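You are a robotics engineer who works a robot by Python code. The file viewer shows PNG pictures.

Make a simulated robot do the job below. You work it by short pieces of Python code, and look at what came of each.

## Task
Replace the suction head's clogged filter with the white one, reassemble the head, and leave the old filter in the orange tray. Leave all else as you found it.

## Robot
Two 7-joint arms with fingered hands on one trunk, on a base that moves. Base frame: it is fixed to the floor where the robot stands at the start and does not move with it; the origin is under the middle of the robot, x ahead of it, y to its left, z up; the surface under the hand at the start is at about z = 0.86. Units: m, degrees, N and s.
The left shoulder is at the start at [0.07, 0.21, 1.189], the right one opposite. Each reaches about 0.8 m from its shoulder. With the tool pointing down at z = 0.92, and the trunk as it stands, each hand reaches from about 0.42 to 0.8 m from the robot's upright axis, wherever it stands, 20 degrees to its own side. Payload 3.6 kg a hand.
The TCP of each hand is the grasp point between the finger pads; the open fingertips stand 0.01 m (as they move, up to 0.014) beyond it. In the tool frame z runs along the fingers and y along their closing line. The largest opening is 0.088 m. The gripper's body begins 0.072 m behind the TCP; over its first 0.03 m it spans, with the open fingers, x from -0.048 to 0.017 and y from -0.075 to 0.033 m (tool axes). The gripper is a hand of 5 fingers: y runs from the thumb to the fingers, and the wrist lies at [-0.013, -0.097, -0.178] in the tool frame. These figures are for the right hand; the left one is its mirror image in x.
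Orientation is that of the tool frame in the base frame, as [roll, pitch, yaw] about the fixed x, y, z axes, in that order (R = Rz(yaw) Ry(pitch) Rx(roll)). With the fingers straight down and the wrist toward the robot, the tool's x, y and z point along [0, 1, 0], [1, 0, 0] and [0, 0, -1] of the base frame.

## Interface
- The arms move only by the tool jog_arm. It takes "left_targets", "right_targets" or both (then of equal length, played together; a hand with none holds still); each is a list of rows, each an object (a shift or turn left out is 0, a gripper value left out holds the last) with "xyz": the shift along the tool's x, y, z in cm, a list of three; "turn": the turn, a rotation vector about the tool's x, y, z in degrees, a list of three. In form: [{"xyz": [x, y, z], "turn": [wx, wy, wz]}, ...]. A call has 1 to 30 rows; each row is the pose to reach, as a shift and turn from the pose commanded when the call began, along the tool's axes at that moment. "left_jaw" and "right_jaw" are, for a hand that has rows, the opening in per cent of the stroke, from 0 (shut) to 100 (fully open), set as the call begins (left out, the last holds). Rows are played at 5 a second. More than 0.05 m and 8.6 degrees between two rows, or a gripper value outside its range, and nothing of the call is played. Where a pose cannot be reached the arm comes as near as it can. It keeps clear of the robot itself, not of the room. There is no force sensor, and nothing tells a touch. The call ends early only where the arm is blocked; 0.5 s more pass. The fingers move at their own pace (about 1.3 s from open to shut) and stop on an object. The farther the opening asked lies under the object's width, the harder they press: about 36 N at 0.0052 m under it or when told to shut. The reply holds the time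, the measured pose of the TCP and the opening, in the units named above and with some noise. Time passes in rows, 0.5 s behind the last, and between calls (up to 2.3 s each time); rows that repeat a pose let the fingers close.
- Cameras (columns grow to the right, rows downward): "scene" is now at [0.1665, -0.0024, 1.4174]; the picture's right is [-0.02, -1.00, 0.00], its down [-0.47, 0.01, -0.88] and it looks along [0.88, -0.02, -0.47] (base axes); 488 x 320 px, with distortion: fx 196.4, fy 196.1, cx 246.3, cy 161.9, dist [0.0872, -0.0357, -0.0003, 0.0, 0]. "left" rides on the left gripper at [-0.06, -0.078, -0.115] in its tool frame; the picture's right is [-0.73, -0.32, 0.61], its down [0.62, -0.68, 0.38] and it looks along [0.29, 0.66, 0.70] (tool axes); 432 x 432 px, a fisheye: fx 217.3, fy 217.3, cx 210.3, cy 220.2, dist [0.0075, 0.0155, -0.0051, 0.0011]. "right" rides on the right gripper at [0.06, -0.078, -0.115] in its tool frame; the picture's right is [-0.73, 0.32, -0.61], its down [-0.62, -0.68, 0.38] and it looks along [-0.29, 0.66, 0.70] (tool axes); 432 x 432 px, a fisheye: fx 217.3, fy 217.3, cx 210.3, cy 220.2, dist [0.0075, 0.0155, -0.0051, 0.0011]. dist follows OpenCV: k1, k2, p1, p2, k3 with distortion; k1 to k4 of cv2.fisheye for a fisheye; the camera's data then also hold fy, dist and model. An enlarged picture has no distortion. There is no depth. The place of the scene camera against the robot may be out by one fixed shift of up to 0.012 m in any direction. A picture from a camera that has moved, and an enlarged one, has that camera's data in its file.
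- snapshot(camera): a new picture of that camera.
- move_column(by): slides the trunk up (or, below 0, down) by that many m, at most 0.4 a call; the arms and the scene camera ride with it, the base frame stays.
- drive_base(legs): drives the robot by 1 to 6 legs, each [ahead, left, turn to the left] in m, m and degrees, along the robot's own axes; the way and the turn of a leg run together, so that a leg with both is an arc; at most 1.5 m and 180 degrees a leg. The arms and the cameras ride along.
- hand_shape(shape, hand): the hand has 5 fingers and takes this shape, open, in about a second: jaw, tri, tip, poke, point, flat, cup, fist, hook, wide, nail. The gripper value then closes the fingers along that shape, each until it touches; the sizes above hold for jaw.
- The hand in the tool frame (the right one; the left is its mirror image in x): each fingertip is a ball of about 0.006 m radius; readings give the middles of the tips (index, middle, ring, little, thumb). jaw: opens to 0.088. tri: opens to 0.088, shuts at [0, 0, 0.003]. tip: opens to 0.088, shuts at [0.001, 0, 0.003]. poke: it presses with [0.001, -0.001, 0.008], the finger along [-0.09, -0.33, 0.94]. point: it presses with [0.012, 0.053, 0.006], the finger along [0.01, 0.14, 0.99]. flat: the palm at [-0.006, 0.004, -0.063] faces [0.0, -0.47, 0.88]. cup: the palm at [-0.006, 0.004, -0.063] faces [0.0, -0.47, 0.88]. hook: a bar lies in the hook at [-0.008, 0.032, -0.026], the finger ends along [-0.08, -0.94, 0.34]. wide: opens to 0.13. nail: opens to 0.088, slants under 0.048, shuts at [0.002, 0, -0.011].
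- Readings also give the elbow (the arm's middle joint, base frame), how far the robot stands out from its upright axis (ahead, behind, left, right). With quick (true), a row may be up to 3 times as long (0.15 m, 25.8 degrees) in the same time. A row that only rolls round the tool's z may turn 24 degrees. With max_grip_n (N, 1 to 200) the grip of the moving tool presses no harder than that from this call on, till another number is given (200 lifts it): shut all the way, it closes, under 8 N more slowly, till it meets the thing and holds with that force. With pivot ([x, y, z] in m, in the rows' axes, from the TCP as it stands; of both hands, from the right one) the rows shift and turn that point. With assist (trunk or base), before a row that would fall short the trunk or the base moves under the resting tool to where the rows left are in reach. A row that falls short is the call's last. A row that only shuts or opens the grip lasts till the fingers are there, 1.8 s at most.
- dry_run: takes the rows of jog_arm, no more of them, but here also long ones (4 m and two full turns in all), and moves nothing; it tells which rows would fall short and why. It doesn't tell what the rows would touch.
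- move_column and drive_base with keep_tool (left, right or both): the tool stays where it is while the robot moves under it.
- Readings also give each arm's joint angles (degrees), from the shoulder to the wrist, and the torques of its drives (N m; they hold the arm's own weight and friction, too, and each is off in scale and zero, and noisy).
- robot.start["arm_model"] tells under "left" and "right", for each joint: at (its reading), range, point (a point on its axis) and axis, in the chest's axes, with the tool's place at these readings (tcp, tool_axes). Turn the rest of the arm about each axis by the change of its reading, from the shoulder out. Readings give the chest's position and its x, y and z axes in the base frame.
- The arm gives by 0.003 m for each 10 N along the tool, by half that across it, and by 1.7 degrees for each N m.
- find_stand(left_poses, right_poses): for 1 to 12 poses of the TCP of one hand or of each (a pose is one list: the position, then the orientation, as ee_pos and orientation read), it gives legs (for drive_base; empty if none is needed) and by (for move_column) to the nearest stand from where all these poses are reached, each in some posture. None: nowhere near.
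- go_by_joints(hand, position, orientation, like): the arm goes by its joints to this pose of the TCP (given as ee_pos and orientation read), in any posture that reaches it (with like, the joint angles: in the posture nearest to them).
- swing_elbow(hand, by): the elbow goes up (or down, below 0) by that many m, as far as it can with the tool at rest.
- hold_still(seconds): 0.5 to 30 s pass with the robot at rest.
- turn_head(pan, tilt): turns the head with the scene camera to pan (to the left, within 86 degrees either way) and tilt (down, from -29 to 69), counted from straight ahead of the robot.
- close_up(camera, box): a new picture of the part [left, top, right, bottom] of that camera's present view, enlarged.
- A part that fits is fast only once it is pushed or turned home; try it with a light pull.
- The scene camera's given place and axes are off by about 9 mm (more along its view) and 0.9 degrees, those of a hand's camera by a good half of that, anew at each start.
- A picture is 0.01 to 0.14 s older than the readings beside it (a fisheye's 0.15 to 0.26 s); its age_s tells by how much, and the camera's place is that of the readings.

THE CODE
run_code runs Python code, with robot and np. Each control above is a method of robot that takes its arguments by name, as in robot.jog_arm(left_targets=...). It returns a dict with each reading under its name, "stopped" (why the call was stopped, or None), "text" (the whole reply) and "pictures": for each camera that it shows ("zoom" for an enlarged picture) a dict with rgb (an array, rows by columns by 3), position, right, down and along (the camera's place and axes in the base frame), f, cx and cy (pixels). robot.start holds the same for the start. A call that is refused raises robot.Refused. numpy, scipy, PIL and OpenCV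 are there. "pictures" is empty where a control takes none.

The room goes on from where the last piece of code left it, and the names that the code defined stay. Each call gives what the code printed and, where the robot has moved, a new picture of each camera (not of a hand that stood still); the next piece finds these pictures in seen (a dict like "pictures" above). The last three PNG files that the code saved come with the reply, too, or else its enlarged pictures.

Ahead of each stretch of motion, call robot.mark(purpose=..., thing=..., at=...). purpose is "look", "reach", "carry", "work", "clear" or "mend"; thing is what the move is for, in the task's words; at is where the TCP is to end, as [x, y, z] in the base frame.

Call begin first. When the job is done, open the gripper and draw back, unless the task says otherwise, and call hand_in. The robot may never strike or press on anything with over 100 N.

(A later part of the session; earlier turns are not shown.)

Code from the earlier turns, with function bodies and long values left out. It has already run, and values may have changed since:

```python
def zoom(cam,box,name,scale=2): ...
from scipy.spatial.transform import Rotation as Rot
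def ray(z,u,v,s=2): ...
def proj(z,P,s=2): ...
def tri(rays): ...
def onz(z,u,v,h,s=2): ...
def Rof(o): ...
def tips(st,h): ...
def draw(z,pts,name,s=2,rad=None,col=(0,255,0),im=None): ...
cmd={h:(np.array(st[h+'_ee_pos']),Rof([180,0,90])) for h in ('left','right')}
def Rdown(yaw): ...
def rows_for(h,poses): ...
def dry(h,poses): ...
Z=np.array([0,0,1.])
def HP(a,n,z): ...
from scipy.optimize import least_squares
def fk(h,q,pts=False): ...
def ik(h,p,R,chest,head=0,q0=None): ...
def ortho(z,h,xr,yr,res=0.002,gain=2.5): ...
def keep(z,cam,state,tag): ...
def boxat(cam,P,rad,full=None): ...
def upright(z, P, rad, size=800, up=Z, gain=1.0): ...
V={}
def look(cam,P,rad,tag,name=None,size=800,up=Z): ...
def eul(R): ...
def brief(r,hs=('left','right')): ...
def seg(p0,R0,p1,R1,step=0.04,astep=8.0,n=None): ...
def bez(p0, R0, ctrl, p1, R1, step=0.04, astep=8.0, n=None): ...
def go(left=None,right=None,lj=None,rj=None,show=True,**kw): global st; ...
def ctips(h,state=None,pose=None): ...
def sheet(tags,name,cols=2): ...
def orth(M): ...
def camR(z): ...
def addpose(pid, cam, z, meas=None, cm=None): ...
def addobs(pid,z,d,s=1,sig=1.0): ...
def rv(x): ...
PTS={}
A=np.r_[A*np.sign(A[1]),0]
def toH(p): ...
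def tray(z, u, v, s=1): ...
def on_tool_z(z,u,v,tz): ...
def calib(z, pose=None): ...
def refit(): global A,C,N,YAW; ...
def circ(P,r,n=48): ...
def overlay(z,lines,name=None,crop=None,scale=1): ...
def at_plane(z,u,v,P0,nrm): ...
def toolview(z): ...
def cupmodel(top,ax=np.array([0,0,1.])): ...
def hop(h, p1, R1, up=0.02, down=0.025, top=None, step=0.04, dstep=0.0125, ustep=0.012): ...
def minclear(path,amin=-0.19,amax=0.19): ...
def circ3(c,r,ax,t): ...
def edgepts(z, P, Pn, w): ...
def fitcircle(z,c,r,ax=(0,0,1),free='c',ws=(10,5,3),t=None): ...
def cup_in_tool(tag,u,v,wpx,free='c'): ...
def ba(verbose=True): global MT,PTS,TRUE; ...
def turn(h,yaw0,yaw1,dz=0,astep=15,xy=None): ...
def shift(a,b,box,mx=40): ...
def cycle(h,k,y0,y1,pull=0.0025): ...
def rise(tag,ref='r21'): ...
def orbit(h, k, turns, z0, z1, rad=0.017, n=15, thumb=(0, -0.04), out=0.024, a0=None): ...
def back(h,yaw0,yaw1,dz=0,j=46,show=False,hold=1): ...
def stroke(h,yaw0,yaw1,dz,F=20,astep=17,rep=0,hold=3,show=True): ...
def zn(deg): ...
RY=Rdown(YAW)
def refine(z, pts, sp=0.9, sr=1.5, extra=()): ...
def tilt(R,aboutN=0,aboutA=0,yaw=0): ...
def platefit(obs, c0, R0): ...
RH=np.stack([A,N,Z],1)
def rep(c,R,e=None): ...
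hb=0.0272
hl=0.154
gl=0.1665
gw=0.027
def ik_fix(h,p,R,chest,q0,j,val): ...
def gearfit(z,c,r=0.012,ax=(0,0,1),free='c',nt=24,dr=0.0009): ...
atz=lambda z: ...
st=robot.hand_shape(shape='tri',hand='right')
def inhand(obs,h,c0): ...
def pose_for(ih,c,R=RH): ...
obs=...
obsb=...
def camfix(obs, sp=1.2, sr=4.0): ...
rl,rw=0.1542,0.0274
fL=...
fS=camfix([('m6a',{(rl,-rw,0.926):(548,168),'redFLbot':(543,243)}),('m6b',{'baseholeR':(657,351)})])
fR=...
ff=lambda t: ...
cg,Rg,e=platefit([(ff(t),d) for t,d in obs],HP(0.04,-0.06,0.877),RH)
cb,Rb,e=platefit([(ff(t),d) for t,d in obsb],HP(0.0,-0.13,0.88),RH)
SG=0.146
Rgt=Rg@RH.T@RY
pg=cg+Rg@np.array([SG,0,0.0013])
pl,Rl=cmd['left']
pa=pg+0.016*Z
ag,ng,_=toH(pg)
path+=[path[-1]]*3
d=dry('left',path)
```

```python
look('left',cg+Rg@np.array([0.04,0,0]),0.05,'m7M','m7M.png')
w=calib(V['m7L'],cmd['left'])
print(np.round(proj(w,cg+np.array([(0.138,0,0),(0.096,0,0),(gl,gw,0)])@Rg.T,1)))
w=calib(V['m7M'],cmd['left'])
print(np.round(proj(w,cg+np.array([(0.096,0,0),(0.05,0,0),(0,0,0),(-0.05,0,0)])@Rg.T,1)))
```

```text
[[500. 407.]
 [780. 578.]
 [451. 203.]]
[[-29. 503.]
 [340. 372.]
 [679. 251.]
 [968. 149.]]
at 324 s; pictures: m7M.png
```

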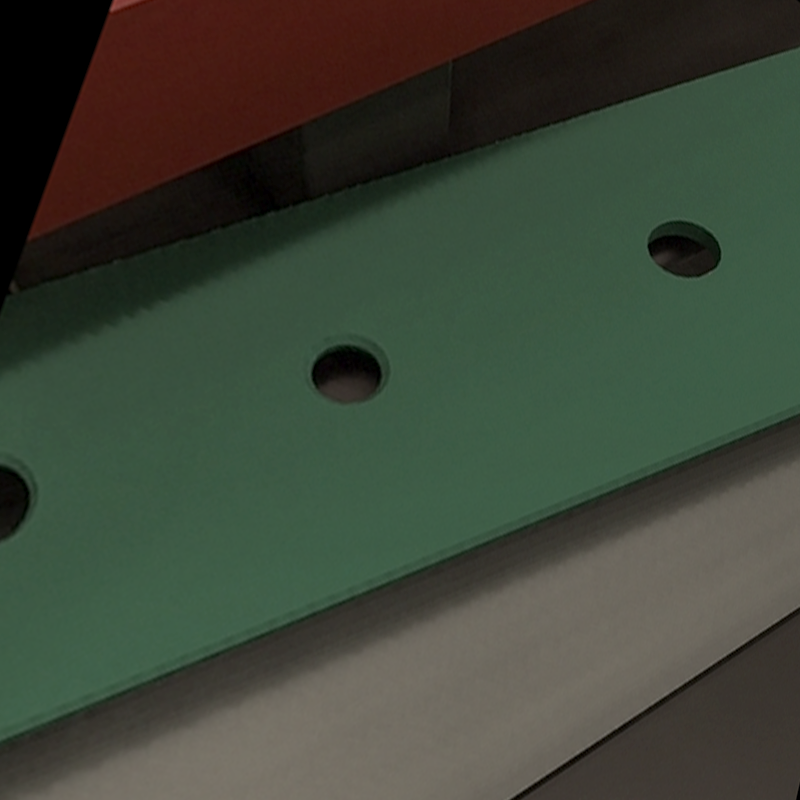

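```python
ob=[(calib(V['m7L'],cmd['left']),{(0.138,0,0):(506,410),(0.096,0,0):(788,582),(gl,gw,0):(456,205)}),(calib(V['m7M'],cmd['left']),{(0.05,0,0):(347,369),(0,0,0):(684,248)})]
def shiftfit(ob,c,R):
    f=lambda x:np.concatenate([((proj(w,c+x*1e-3+np.array(list(d))@R.T,1)-np.array(list(d.values())))/7).ravel() for w,d in ob]+[x/20])
    s=least_squares(f,np.zeros(3));print('shift (a,n,z) mm',np.round(s.x@RH,1),'rms',np.round(np.sqrt(np.mean(s.fun**2)),2));return s.x*1e-3
dx=shiftfit(ob,cg,Rg)
if np.linalg.norm(dx)<0.0025:
    pg2=pg+dx-0.0003*Z
    pl,Rl=cmd['left']
    r=go(left=seg(pl,Rl,pg2+0.003*Z,Rgt,n=2)+[(pg2,Rgt)]*2,max_grip_n=6,show=False)
    r=go(left=[(pg2,Rgt)]*5,lj=49,max_grip_n=6)
    look('left',pg,0.055,'m8L','m8L.png');look('scene',pg,0.07,'m8S','m8S.png')
```

```text
shift (a,n,z) mm [-1.   0.  -0.1] rms 0.05
t 326.2 stopped None
left pos [0.732, 0.2662, 0.8838] err mm [-0.3 -0.6  1.6] ori [176.9, -1.7, 61.4] rot err [-0.1 -0.1 -0.1] w 0.0528
   q [92.3, 44.1, -118.0, 81.8, 81.2, -25.1, 17.8] tau [14.06, -0.88, 6.29, -0.89, 0.04, 0.49, -0.06]
   tips [[-0.0078, 0.0324, 0.0034], [0.0072, 0.0319, 0.0027], [0.0217, -0.007, -0.0532], [0.0302, -0.0065, -0.0569], [-0.0001, -0.0329, 0.0034]]
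at 326 s; pictures: scene, left, m8L.png, m8S.png
```

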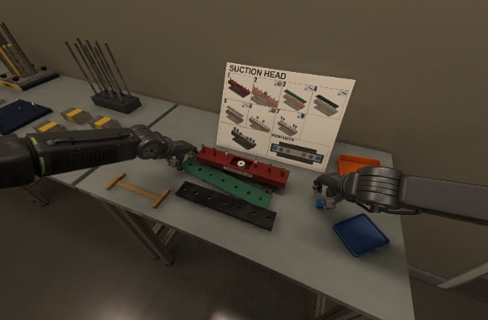

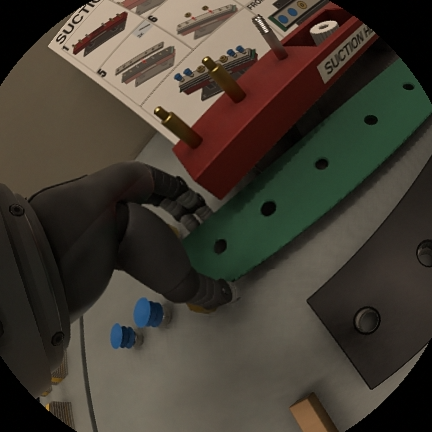

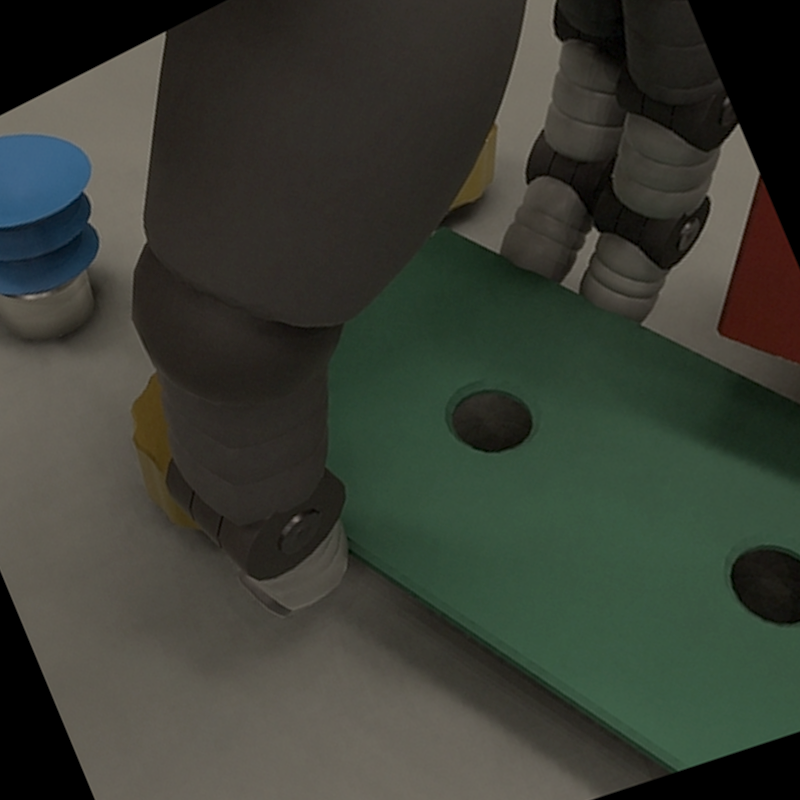

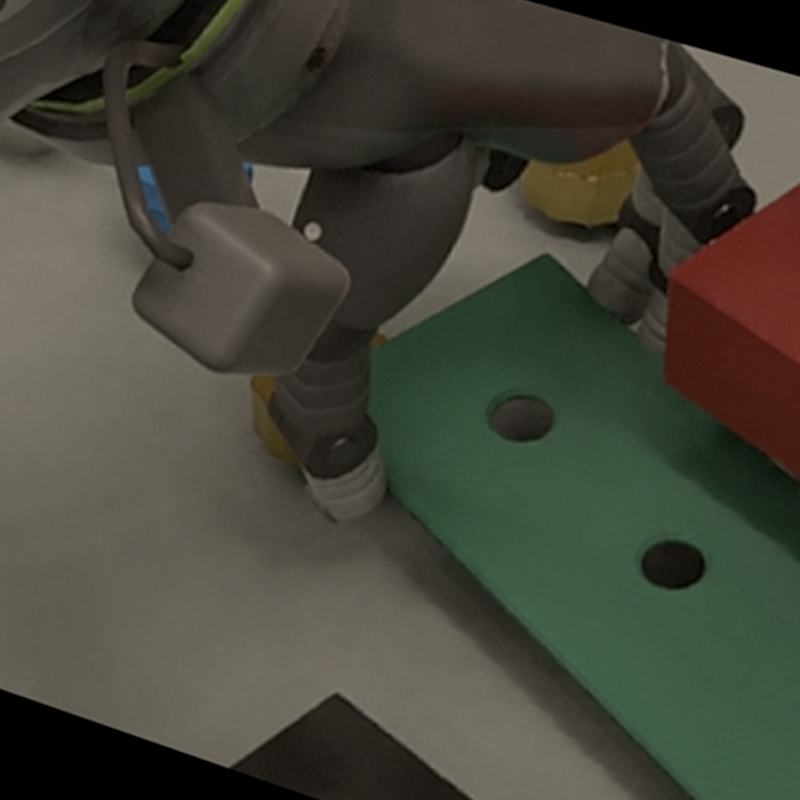

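```python
pl,Rl=cmd['left']
piv=cg+Rg@np.array([-0.13,0,0])
def about(pose,piv,rvec,shift=np.zeros(3)):
    D=rv(np.array(rvec,float));return (piv+D@(pose[0]-piv)+shift,D@pose[1])
path=[cmd['left']]*2+[about((pl,Rl),piv,Z*np.radians(a),dz*Z) for a,dz in ((0,0.002),(0.7,0.004),(2.2,0.005),(4,0.006),(5.6,0.008),(6.6,0.011),(7,0.014))]
path+=[path[-1]]*2
print([np.round(toH(p),3).tolist() for p,R in path])
robot.mark(purpose="mend",thing="green gasket",at=path[-1][0].tolist())
r=go(left=path,max_grip_n=6)
look('left',cmd['left'][0],0.055,'m9L','m9L.png');look('right',HP(-0.10,-0.07,0.88),0.05,'m9r','m9r.png');look('scene',HP(0.04,-0.07,0.88),0.18,'m9S','m9S.png')
```

```text
[[0.186, -0.036, 0.882], [0.186, -0.036, 0.882], [0.186, -0.036, 0.884], [0.187, -0.039, 0.886], [0.188, -0.046, 0.887], [0.188, -0.055, 0.888], [0.188, -0.062, 0.89], [0.189, -0.067, 0.893], [0.189, -0.069, 0.896], [0.189, -0.069, 0.896], [0.189, -0.069, 0.896]]
t 328.5 stopped None
left pos [0.7008, 0.2817, 0.8975] err mm [-1.1  0.7  1.3] ori [176.9, -1.7, 68.7] rot err [-0.1 -0.1  0.2] w 0.0536
   q [95.1, 50.7, -118.6, 93.6, 62.8, -30.4, 40.4] tau [13.87, -1.41, 6.43, -0.83, -0.1, 0.41, -0.07]
   tips [[-0.0071, 0.0317, 0.0029], [0.0072, 0.0319, 0.0027], [0.0211, -0.004, -0.0546], [0.0311, -0.0052, -0.0589], [0.0008, -0.0322, 0.0034]]
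at 329 s; pictures: scene, left, m9L.png, m9r.png, m9S.png
```

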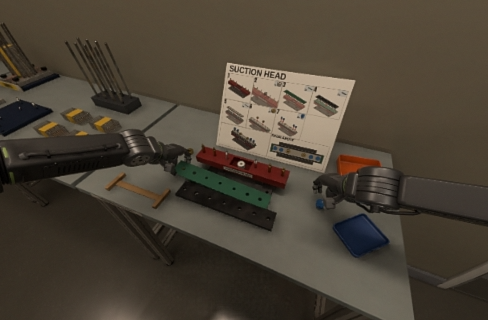

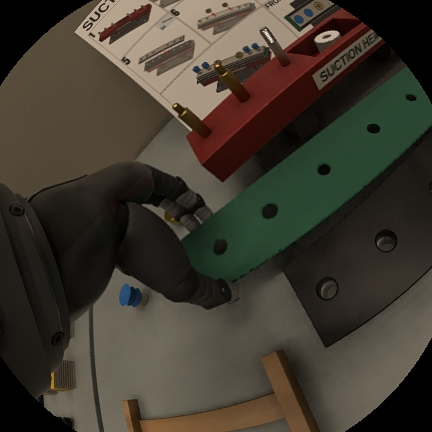

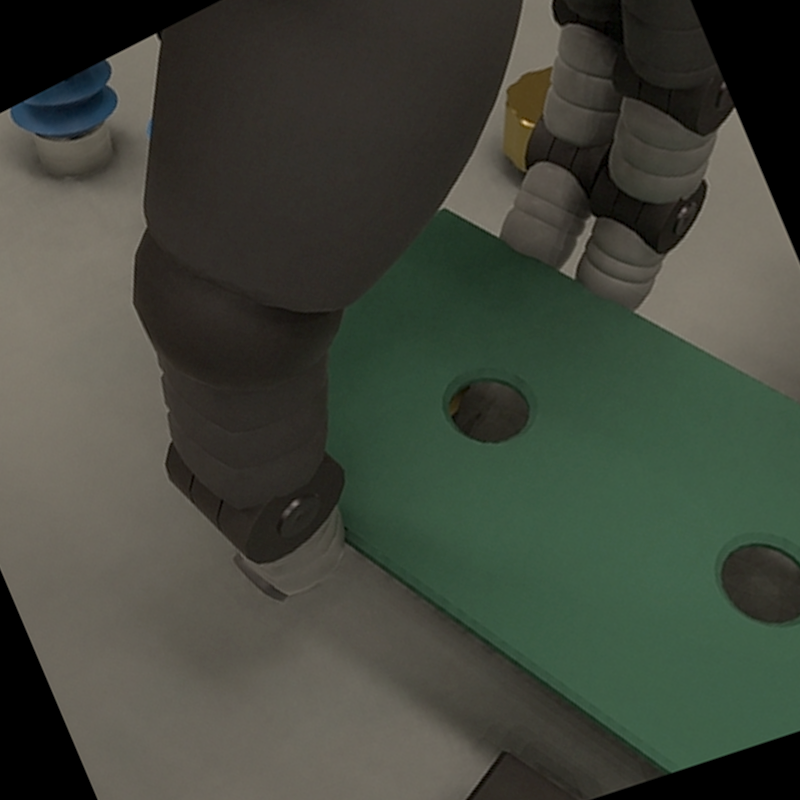

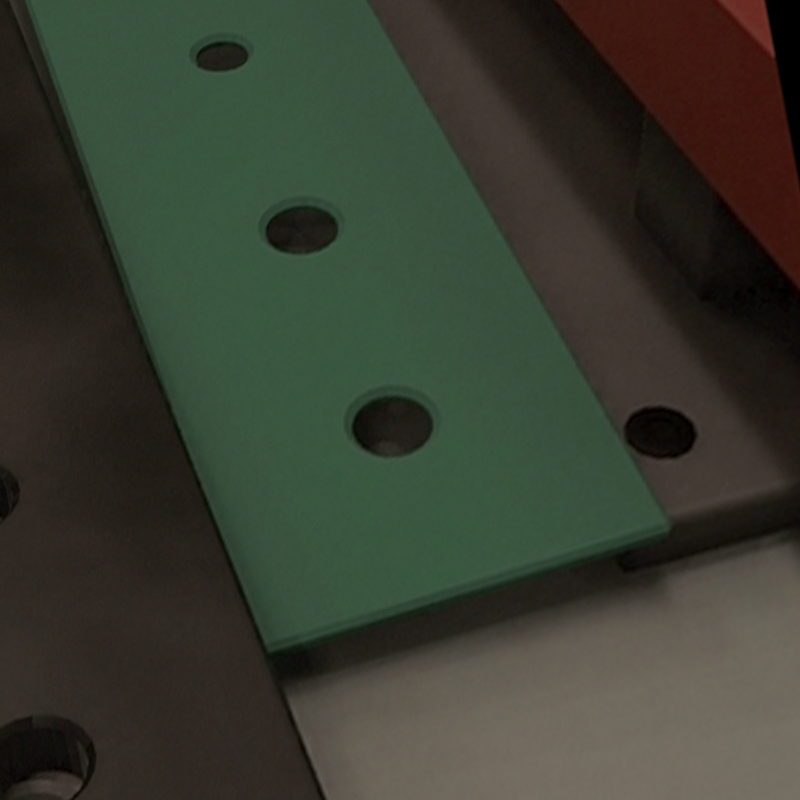

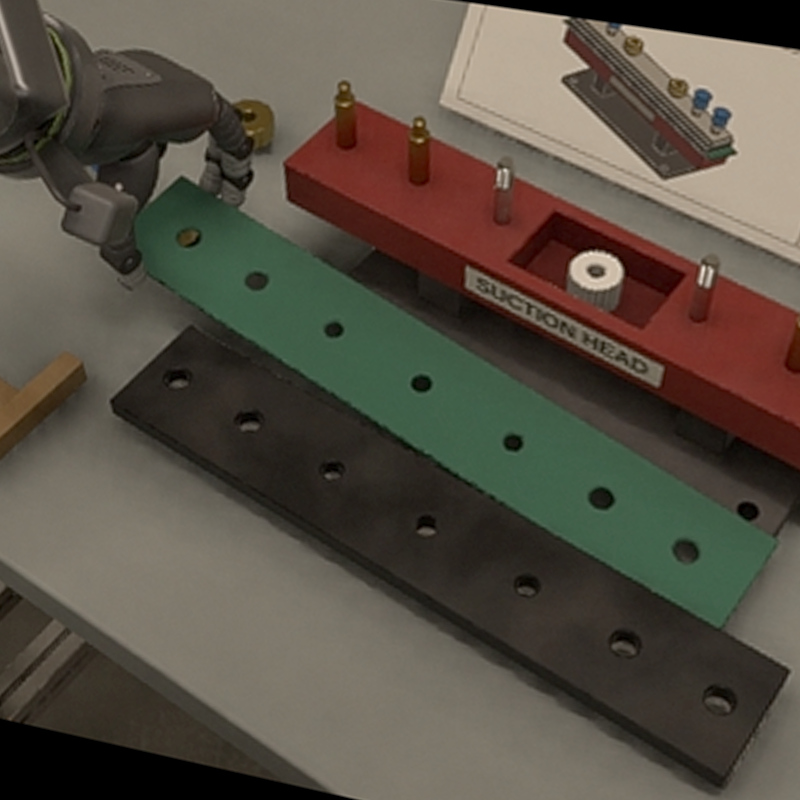

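```python
pl,Rl=cmd['left']
piv=HP(-0.105,-0.072,0.873)
path=[about((pl,Rl),piv,Z*np.radians(a),dz*Z-0.1*dz*A) for a,dz in ((0.2,0.004),(0.8,0.010),(2,0.016),(3.8,0.021),(6,0.024),(8,0.025),(9.4,0.025),(10,0.025))]
path+=[path[-1]]*3
print([np.round(toH(p),3).tolist() for p,R in path])
robot.mark(purpose="mend",thing="green gasket",at=path[-1][0].tolist())
r=go(left=path,max_grip_n=6)
look('left',cmd['left'][0],0.055,'m10L','m10L.png');look('right',HP(-0.09,-0.075,0.88),0.055,'m10r','m10r.png');look('scene',HP(0.04,-0.09,0.89),0.18,'m10S','m10S.png')
```

```text
[[0.188, -0.07, 0.9], [0.188, -0.073, 0.906], [0.187, -0.079, 0.912], [0.186, -0.089, 0.917], [0.185, -0.1, 0.92], [0.184, -0.11, 0.921], [0.183, -0.117, 0.921], [0.182, -0.12, 0.921], [0.182, -0.12, 0.921], [0.182, -0.12, 0.921], [0.182, -0.12, 0.921]]
t 330.8 stopped None
left pos [0.6516, 0.2941, 0.9223] err mm [-0.4  0.5  1.1] ori [177.0, -1.7, 78.3] rot err [-0.1 -0.  -0.2] w 0.054
   q [98.4, 59.8, -117.2, 109.9, 49.8, -43.4, 59.0] tau [11.72, -1.92, 6.44, -0.2, -0.21, 0.31, -0.09]
   tips [[-0.0071, 0.0317, 0.0029], [0.0072, 0.0319, 0.0027], [0.0211, -0.004, -0.0546], [0.0311, -0.0052, -0.0589], [-0.001, -0.0326, 0.0032]]
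at 331 s; pictures: scene, left, m10L.png, m10r.png, m10S.png
```

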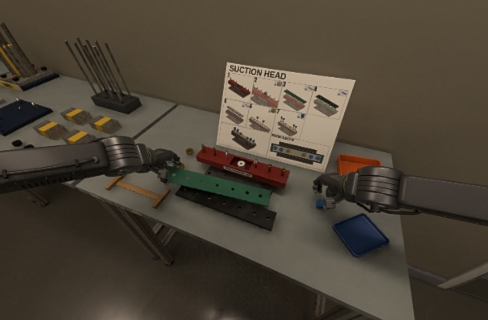

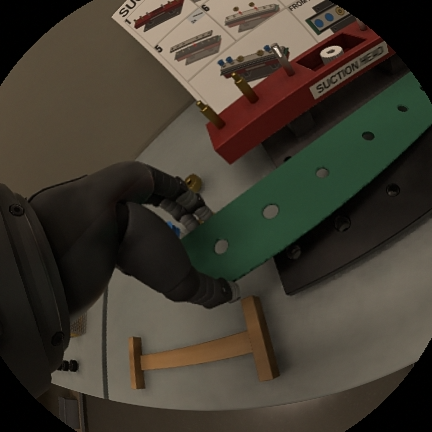

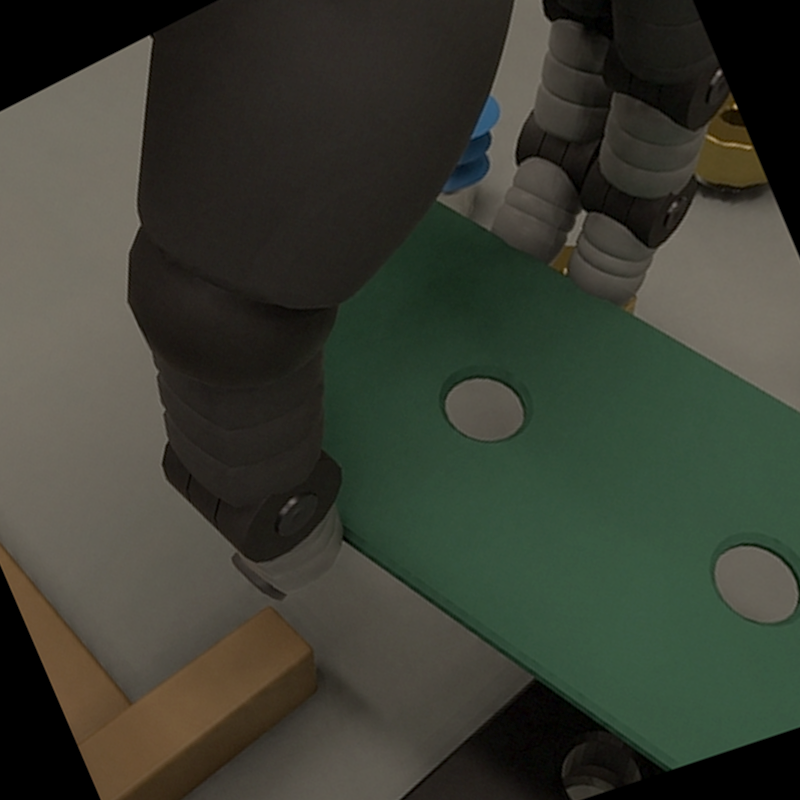

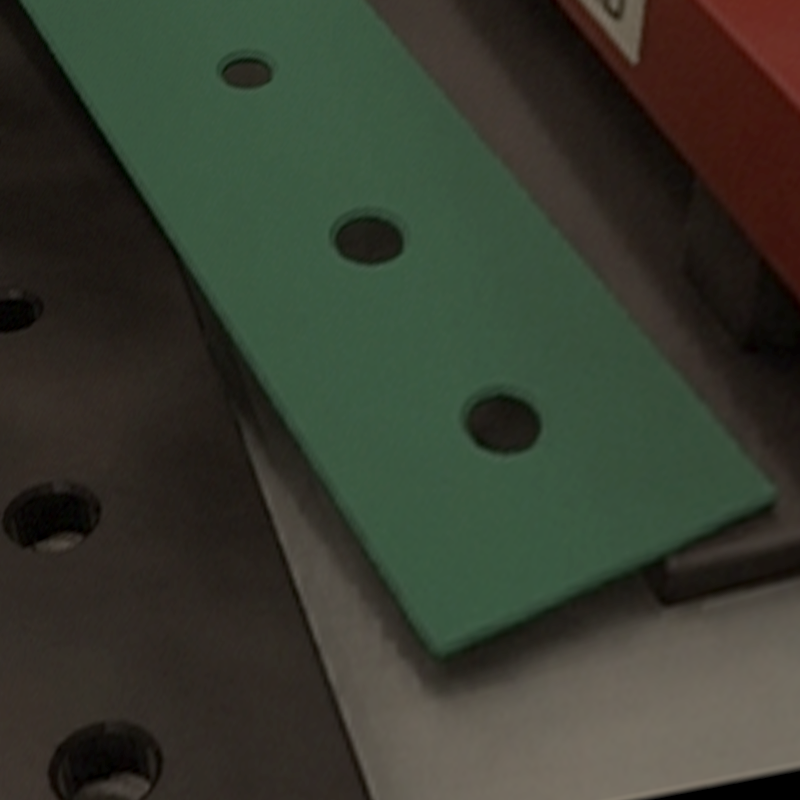

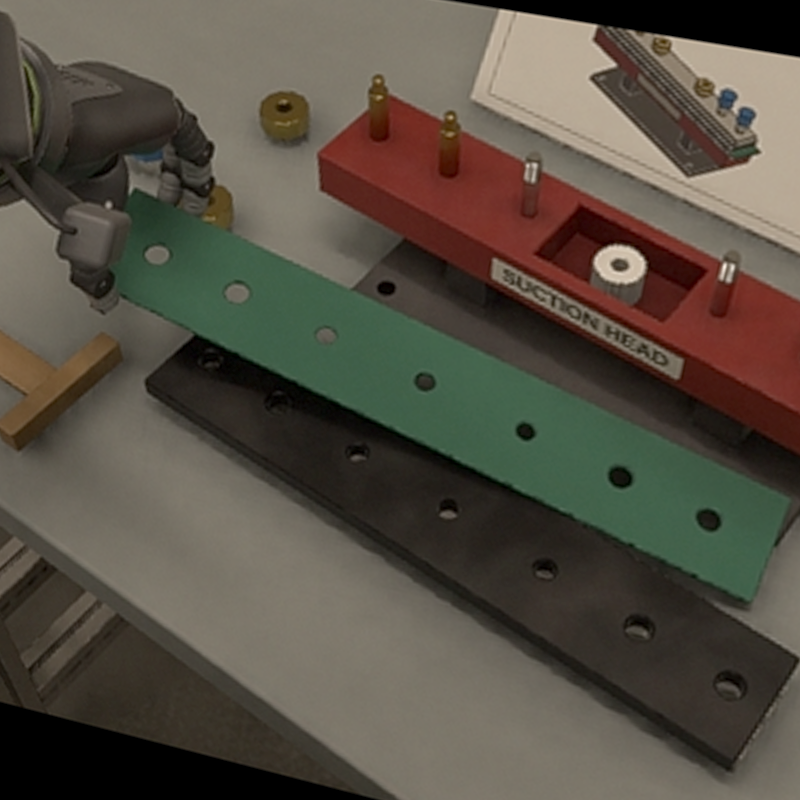

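```python
obs=[(calib(V['m10L']),{(0.138,0,0):(485,403),(0.096,0,0):(757,578)}),
(calib(V['m10r']),{(-0.138,0,0):(501,419),(-0.096,0,0):(368,236),(-0.05,0,0):(246,70),(-gl,gw,0):(772,492),(-gl,-gw,0):(442,650)}),
(calib(V['m10S']),{(0.138,0,0):(157,253),(0.096,0,0):(236,292),(0.05,0,0):(326,335),(0,0,0):(425,381),(-0.05,0,0):(525,430),(-0.096,0,0):(620,476),(-0.138,0,0):(708,519),(gl,gw,0):(133,188),(-gl,gw,0):(790,500),(-gl,-gw,0):(750,600)})]
cg,Rg,e=platefit(obs,HP(0.04,-0.095,0.897),RH);rep(cg,Rg,e)
Rr1=Rg@RH.T@RY
for sr in (0,-0.005,-0.01,-0.015):
    pr1=cg+Rg@np.array([sr,0,0.0016])
    cl=cmd['left'][0]+cmd['left'][1]@np.array([-0.063,-0.085,-0.122]);cr=pr1+Rr1@np.array([0.063,-0.085,-0.122])
    print(sr,np.round(toH(pr1),4),'cam dist',np.linalg.norm(cl-cr),np.round(toH(cl),3),np.round(toH(cr),3))
pr1=cg+Rg@np.array([-0.01,0,0.0016])
pr,Rr=cmd['right']
pa=pr1-0.018*Rr1[:,2]
path=bez(pr,Rr,[pr+0.07*Z,HP(-0.12,-0.11,0.99),pa-0.06*Rr1[:,2]],pa,Rr1,step=0.035)
print([np.round(toH(p),3).tolist() for p,R in path]);print(dry('right',path+[(pr1,Rr1)]))
```

```text
centre [ 42.1 -91.7 898.3] ends z [919.7 876.9] ends n [-119.1  -64.2] pitch(left up) 8.89 roll(back up) 3.69 yaw 11.39 rms 0.2992227305702134
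0 [ 0.0419 -0.0917  0.8998] cam dist 0.03697386974459304 [ 0.101 -0.199  1.037] [ 0.067 -0.191  1.024]
-0.005 [ 0.037  -0.0907  0.8991] cam dist 0.04190113522595631 [ 0.101 -0.199  1.037] [ 0.062 -0.19   1.024]
-0.01 [ 0.0322 -0.0897  0.8983] cam dist 0.046843817335456533 [ 0.101 -0.199  1.037] [ 0.057 -0.189  1.023]
-0.015 [ 0.0274 -0.0887  0.8975] cam dist 0.051797502950348455 [ 0.101 -0.199  1.037] [ 0.052 -0.189  1.022]
[[-0.259, -0.026, 0.925], [-0.249, -0.031, 0.94], [-0.231, -0.04, 0.953], [-0.209, -0.05, 0.963], [-0.182, -0.059, 0.969], [-0.154, -0.069, 0.973], [-0.124, -0.077, 0.974], [-0.093, -0.083, 0.973], [-0.063, -0.088, 0.97], [-0.035, -0.091, 0.964], [-0.01, -0.092, 0.955], [0.01, -0.092, 0.944], [0.024, -0.091, 0.93], [0.029, -0.09, 0.916]]
every row is in reach
right fingertips at the last pose, as now bent (base frame): [[0.652, 0.146, 0.898], [0.65, 0.132, 0.896], [0.611, 0.118, 0.94], [0.608, 0.107, 0.944], [0.598, 0.149, 0.894]]
at 331 s; pictures: scene
```

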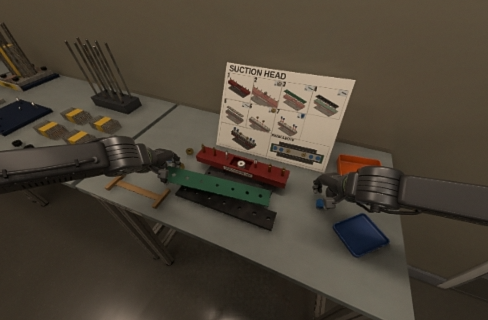

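```python
SR=-0.010
pr1=cg+Rg@np.array([SR,0,0.0016])
pa=pr1-0.016*Rr1[:,2]
path=bez(pr,Rr,[pr+0.07*Z,HP(-0.20,-0.13,0.98),HP(-0.05,-0.11,0.98),pa-0.05*Rr1[:,2]],pa,Rr1,step=0.035)
path+=[path[-1]]*3
print([np.round(toH(p),3).tolist() for p,R in path]);d=dry('right',path);assert d.startswith('every'),d
robot.mark(purpose="mend",thing="green gasket",at=pr1.tolist())
r=go(right=path,rj=76,max_grip_n=6)
look('right',cg+Rg@np.array([0.105,0,0]),0.055,'m11L','m11L.png');look('right',cg+Rg@np.array([-0.12,0,0]),0.055,'m11R','m11R.png');look('right',cg+Rg@np.array([0.015,0,0]),0.055,'m11M','m11M.png')
```

```text
[[-0.26, -0.027, 0.925], [-0.253, -0.035, 0.942], [-0.239, -0.049, 0.956], [-0.217, -0.064, 0.965], [-0.191, -0.078, 0.97], [-0.161, -0.088, 0.973], [-0.13, -0.096, 0.973], [-0.098, -0.1, 0.972], [-0.067, -0.101, 0.968], [-0.037, -0.1, 0.963], [-0.011, -0.098, 0.955], [0.01, -0.094, 0.943], [0.024, -0.091, 0.929], [0.03, -0.09, 0.914], [0.03, -0.09, 0.914], [0.03, -0.09, 0.914], [0.03, -0.09, 0.914]]
t 334.9 stopped None
right pos [0.6236, 0.1422, 0.9151] err mm [-0.6  1.5  1. ] ori [176.6, -8.8, 80.0] rot err [-0.1  0.3 -0.1] w 0.0657
   q [98.5, 0.3, -118.0, 93.9, -127.8, 69.0, -57.3] tau [14.31, 0.9, 4.82, -1.44, -0.38, 0.18, -0.07]
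   tips [[0.0068, 0.0392, 0.0037], [-0.0071, 0.039, 0.0034], [-0.0212, -0.0061, -0.0465], [-0.0304, -0.0069, -0.0516], [0.0003, -0.0399, 0.0028]]
at 335 s; pictures: scene, right, m11L.png, m11R.png, m11M.png
```

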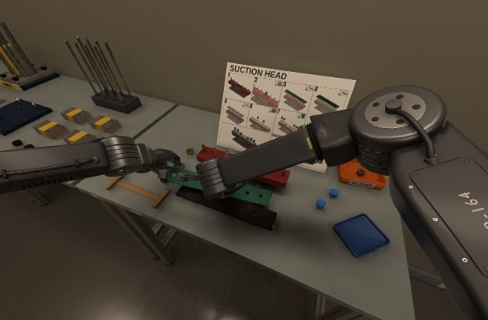

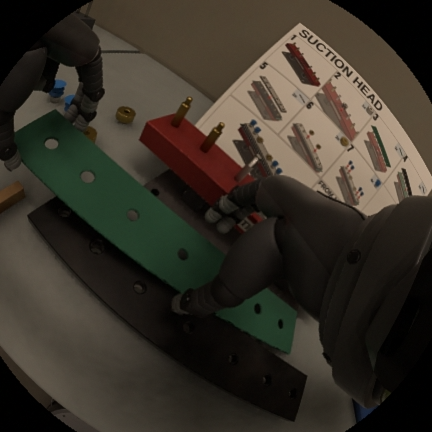

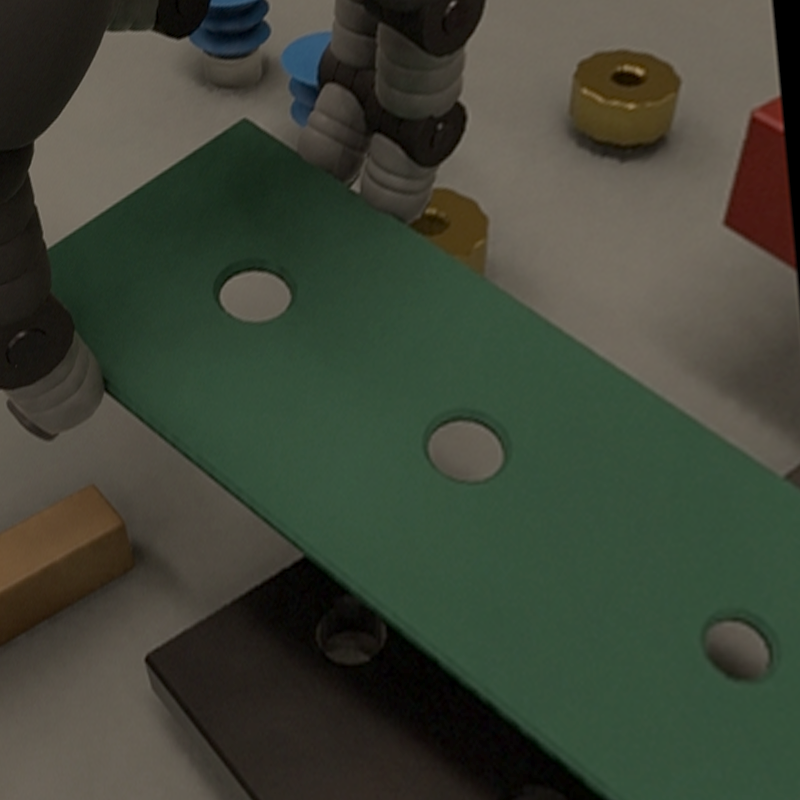

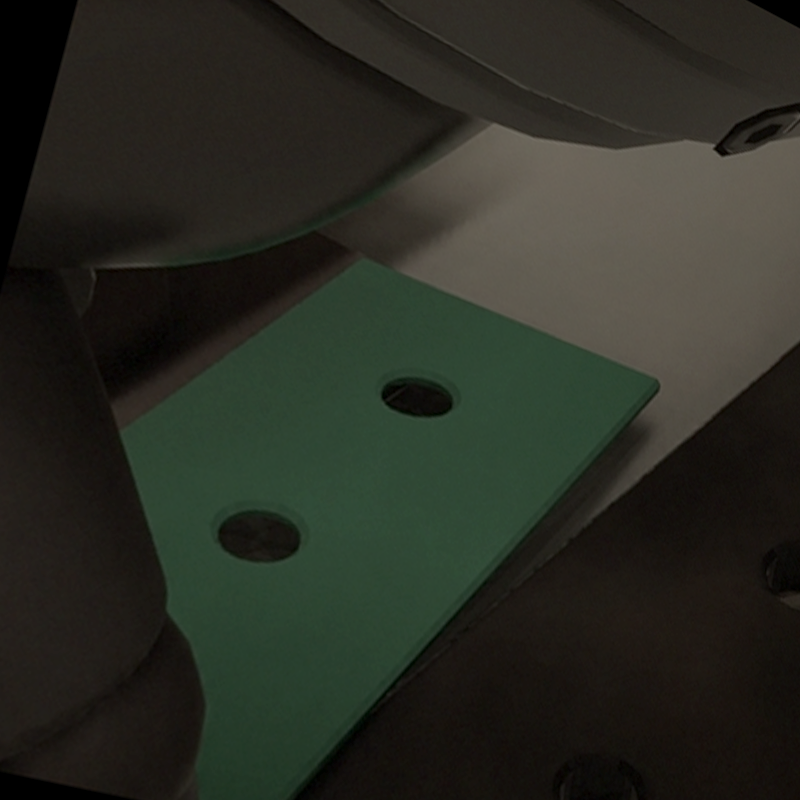

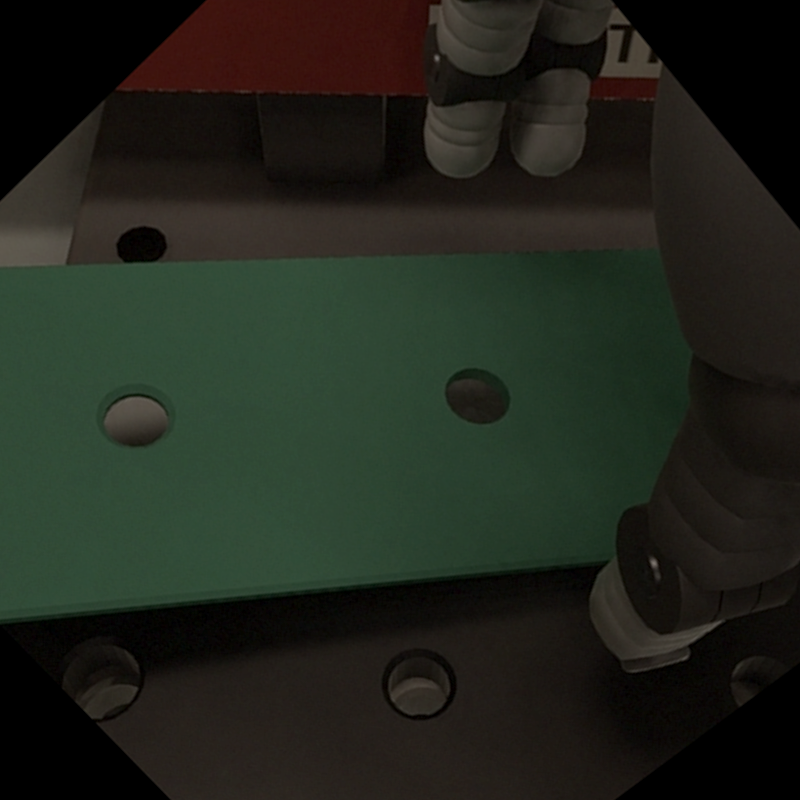

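```python
o11=[('m11L',{(0.138,0,0):(255,290),(0.096,0,0):(466,446),(0.05,0,0):(738,645),(gl,gw,0):(245,120)}),
('m11R',{(-0.138,0,0):(418,393),(-0.096,0,0):(259,531),(-gl,gw,0):(362,260),(-gl,-gw,0):(655,381)}),
('m11M',{(0.05,0,0):(136,415),(0,0,0):(477,395)})]
IHr=inhand(o11,'right',cg)
c1=cmd['right'][0]+cmd['right'][1]@IHr[0];R1=cmd['right'][1]@IHr[1]
Rr2=R1@RH.T@RY;pr2=c1+R1@np.array([SR,0,0.0017])
print(np.round(1000*(pr2-pr1)@RH,1),np.round(Rot.from_matrix(Rr2@Rr1.T).as_rotvec(degrees=True)@RH,2))
# check of the fingertips' place in the same camera
w=calib(V['m11M'],cmd['right'])
T=np.array(st['right_fingertips'])[[0,1,4]]
print(np.round(proj(w,cmd['right'][0]+T@cmd['right'][1].T,1)))
```

```text
centre [ 41.7 -89.9 897. ] ends z [918.7 875.3] ends n [-117.8  -61.9] pitch(left up) 9.01 roll(back up) 3.28 yaw 11.6 rms 0.13258673617646885
[-0.4  1.9 -1.2] [0.42 0.04 0.29]
[[462. 141.]
 [547. 140.]
 [643. 608.]]
at 335 s; pictures: none, as the robot has not moved
```

```python
pr,Rr=cmd['right']
r=go(right=seg(pr,Rr,pr2-0.003*Rr2[:,2],Rr2,n=2)+[(pr2,Rr2)]*2,max_grip_n=7,show=False)
r=go(right=[(pr2,Rr2)]*5,rj=55,max_grip_n=7)
print(st['left_width'],st['left_fingertips'])
look('right',cg+Rg@np.array([0.105,0,0]),0.055,'m12L','m12L.png');look('right',cg+Rg@np.array([-0.12,0,0]),0.055,'m12R','m12R.png');look('right',cg+Rg@np.array([0.015,0,0]),0.055,'m12M','m12M.png')
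```

```text
t 337.8 stopped None
right pos [0.626, 0.1423, 0.898] err mm [-1.2  0.4  0.9] ori [176.6, -9.0, 80.3] rot err [-0.1 -0.1 -0.1] w 0.0523
   q [96.4, 0.0, -119.2, 92.2, -129.6, 67.3, -57.1] tau [14.94, 0.9, 4.87, -1.82, -0.41, 0.25, 0.02]
   tips [[0.0067, 0.0319, 0.0034], [-0.006, 0.0321, 0.0031], [-0.0214, -0.0057, -0.0524], [-0.0305, -0.0066, -0.0575], [-0.0004, -0.0328, 0.0033]]
0.0539 [[-0.007, 0.0316, 0.0042], [0.0072, 0.0319, 0.0027], [0.0211, -0.004, -0.0546], [0.0311, -0.0052, -0.0589], [-0.0004, -0.0334, 0.0029]]
at 338 s; pictures: scene, right, m12L.png, m12R.png, m12M.png
```

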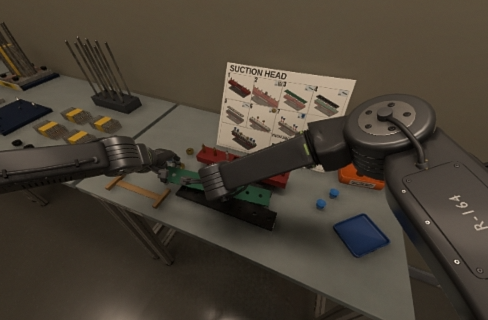

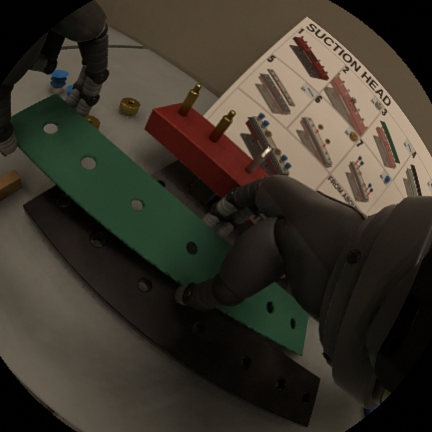

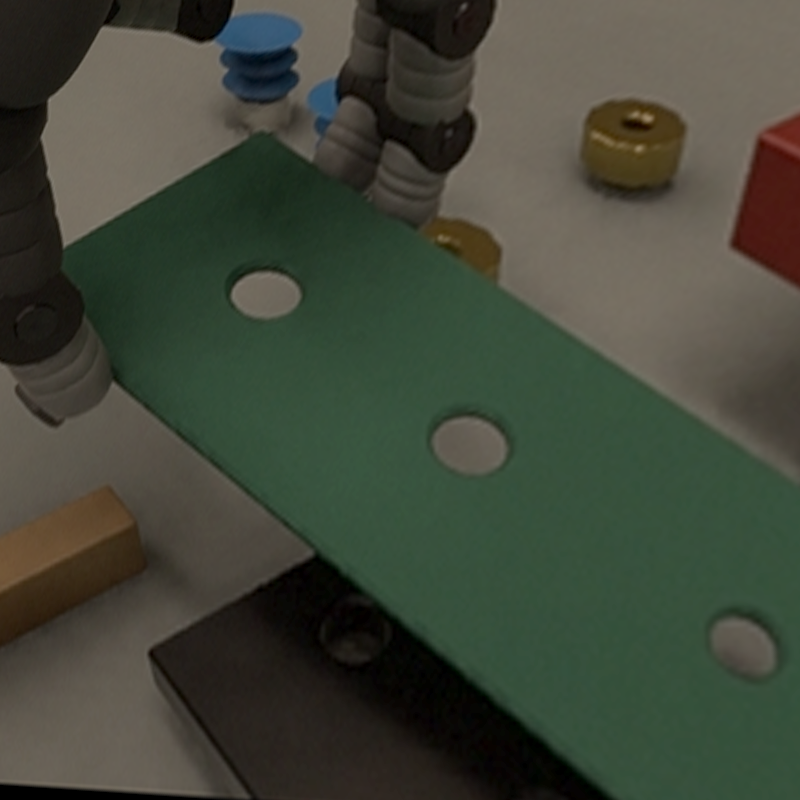

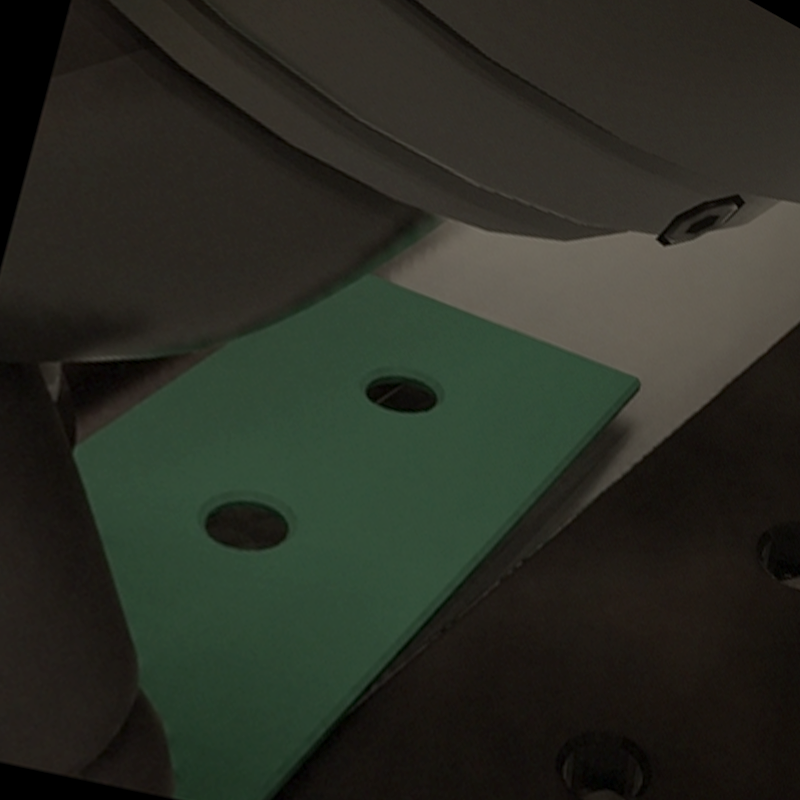

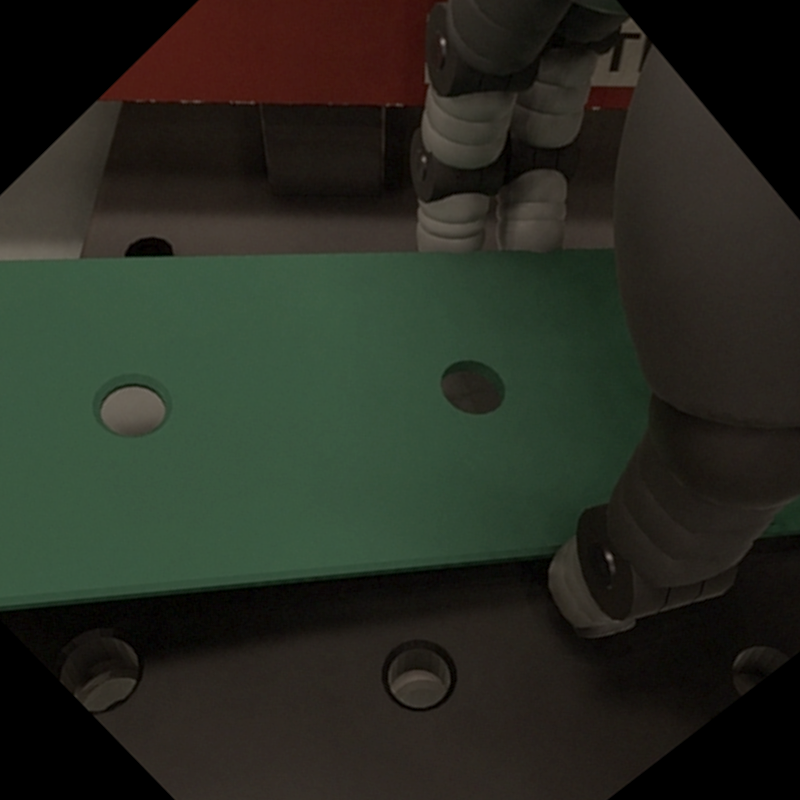

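```python
pl,Rl=cmd['left']
pw=HP(0.262,-0.06,0.935);Rw=Rdown(75)
robot.mark(purpose="clear",thing="green gasket",at=pw.tolist())
path=[cmd['left']]*2+bez(pl,Rl,[pl+0.025*Z+0.015*A,HP(0.25,-0.085,0.95)],pw,Rw,step=0.025)
path+=[path[-1]]
print([np.round(toH(p),3).tolist() for p,R in path]);d=dry('left',path);assert d.startswith('every'),d
r=go(left=path,lj=76,max_grip_n=7)
print(st['right_width'],st['right_fingertips'])
look('right',cg+Rg@np.array([0.105,0,0]),0.055,'m13L','m13L.png');look('right',cg+Rg@np.array([-0.12,0,0]),0.055,'m13R','m13R.png')
```

```text
[[0.182, -0.12, 0.921], [0.182, -0.12, 0.921], [0.191, -0.118, 0.931], [0.206, -0.11, 0.939], [0.225, -0.098, 0.943], [0.242, -0.084, 0.943], [0.255, -0.07, 0.94], [0.262, -0.06, 0.935], [0.262, -0.06, 0.935]]
t 341.3 stopped None
left pos [0.7352, 0.3467, 0.9359] err mm [-2.1  0.7  0.9] ori [-179.8, 0.0, 75.2] rot err [0.1 0.2 0.2] w 0.0688
   q [98.8, 51.3, -116.8, 81.1, 86.1, -35.5, 20.3] tau [13.94, -1.05, 6.32, -0.64, -0.15, 0.48, 0.0]
   tips [[-0.0064, 0.0391, 0.0044], [0.0074, 0.039, 0.0026], [0.0211, -0.0061, -0.0453], [0.0304, -0.0065, -0.0518], [0.0003, -0.0405, 0.0032]]
0.0523 [[0.0067, 0.0319, 0.0034], [-0.006, 0.0321, 0.0031], [-0.0211, -0.0046, -0.0543], [-0.0309, -0.0049, -0.0595], [-0.0004, -0.0328, 0.0033]]
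at 341 s; pictures: scene, left, m13L.png, m13R.png
```

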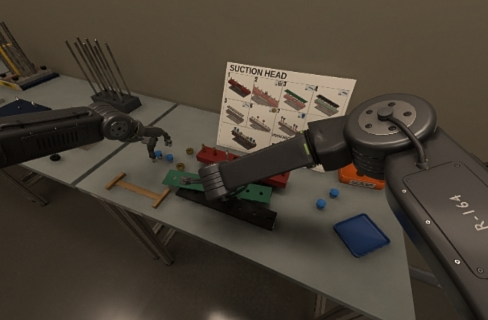

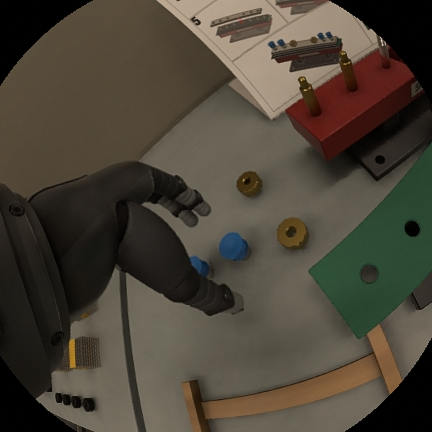

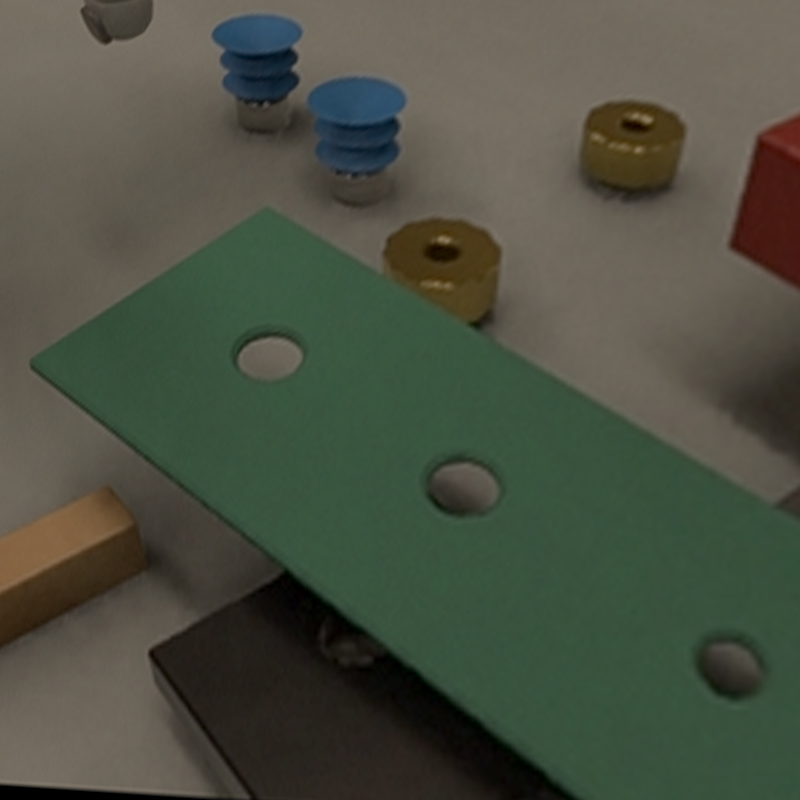

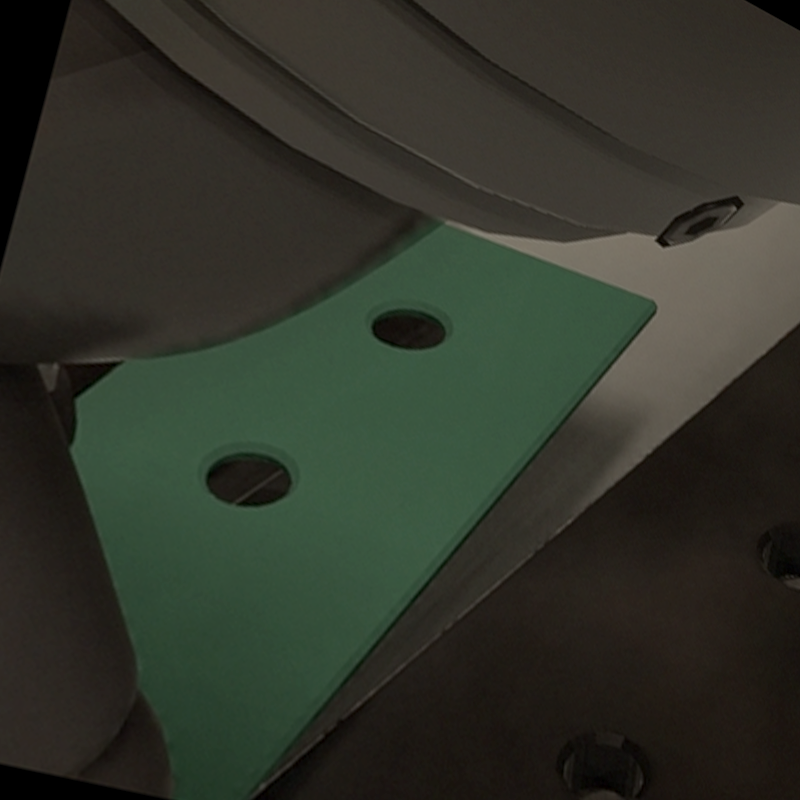

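```python
o13=[('m13L',{(0.138,0,0):(269,353),(0.096,0,0):(463,483),(0.05,0,0):(731,663),(gl,gw,0):(268,209),(gl,-gw,0):(32,362)}),
('m13R',{(-0.138,0,0):(408,325),(-0.096,0,0):(248,474),(-gl,-gw,0):(652,302)})]
IHr=inhand(o13,'right',cg);print(IHr[0])
c1=cmd['right'][0]+cmd['right'][1]@IHr[0];R1=cmd['right'][1]@IHr[1]
look('right',cg+Rg@np.array([0.105,0,0]),0.055,'m14L','m14L.png');look('right',cg+Rg@np.array([-0.12,0,0]),0.055,'m14R','m14R.png')
```

```text
centre [ 43.4 -90.  895.5] ends z [903.3 887.7] ends n [-117.3  -62.7] pitch(left up) 3.23 roll(back up) 4.47 yaw 11.35 rms 0.18972828188286828
[0.0115 0.0001 0.0034]
at 341 s; pictures: m14L.png, m14R.png
```

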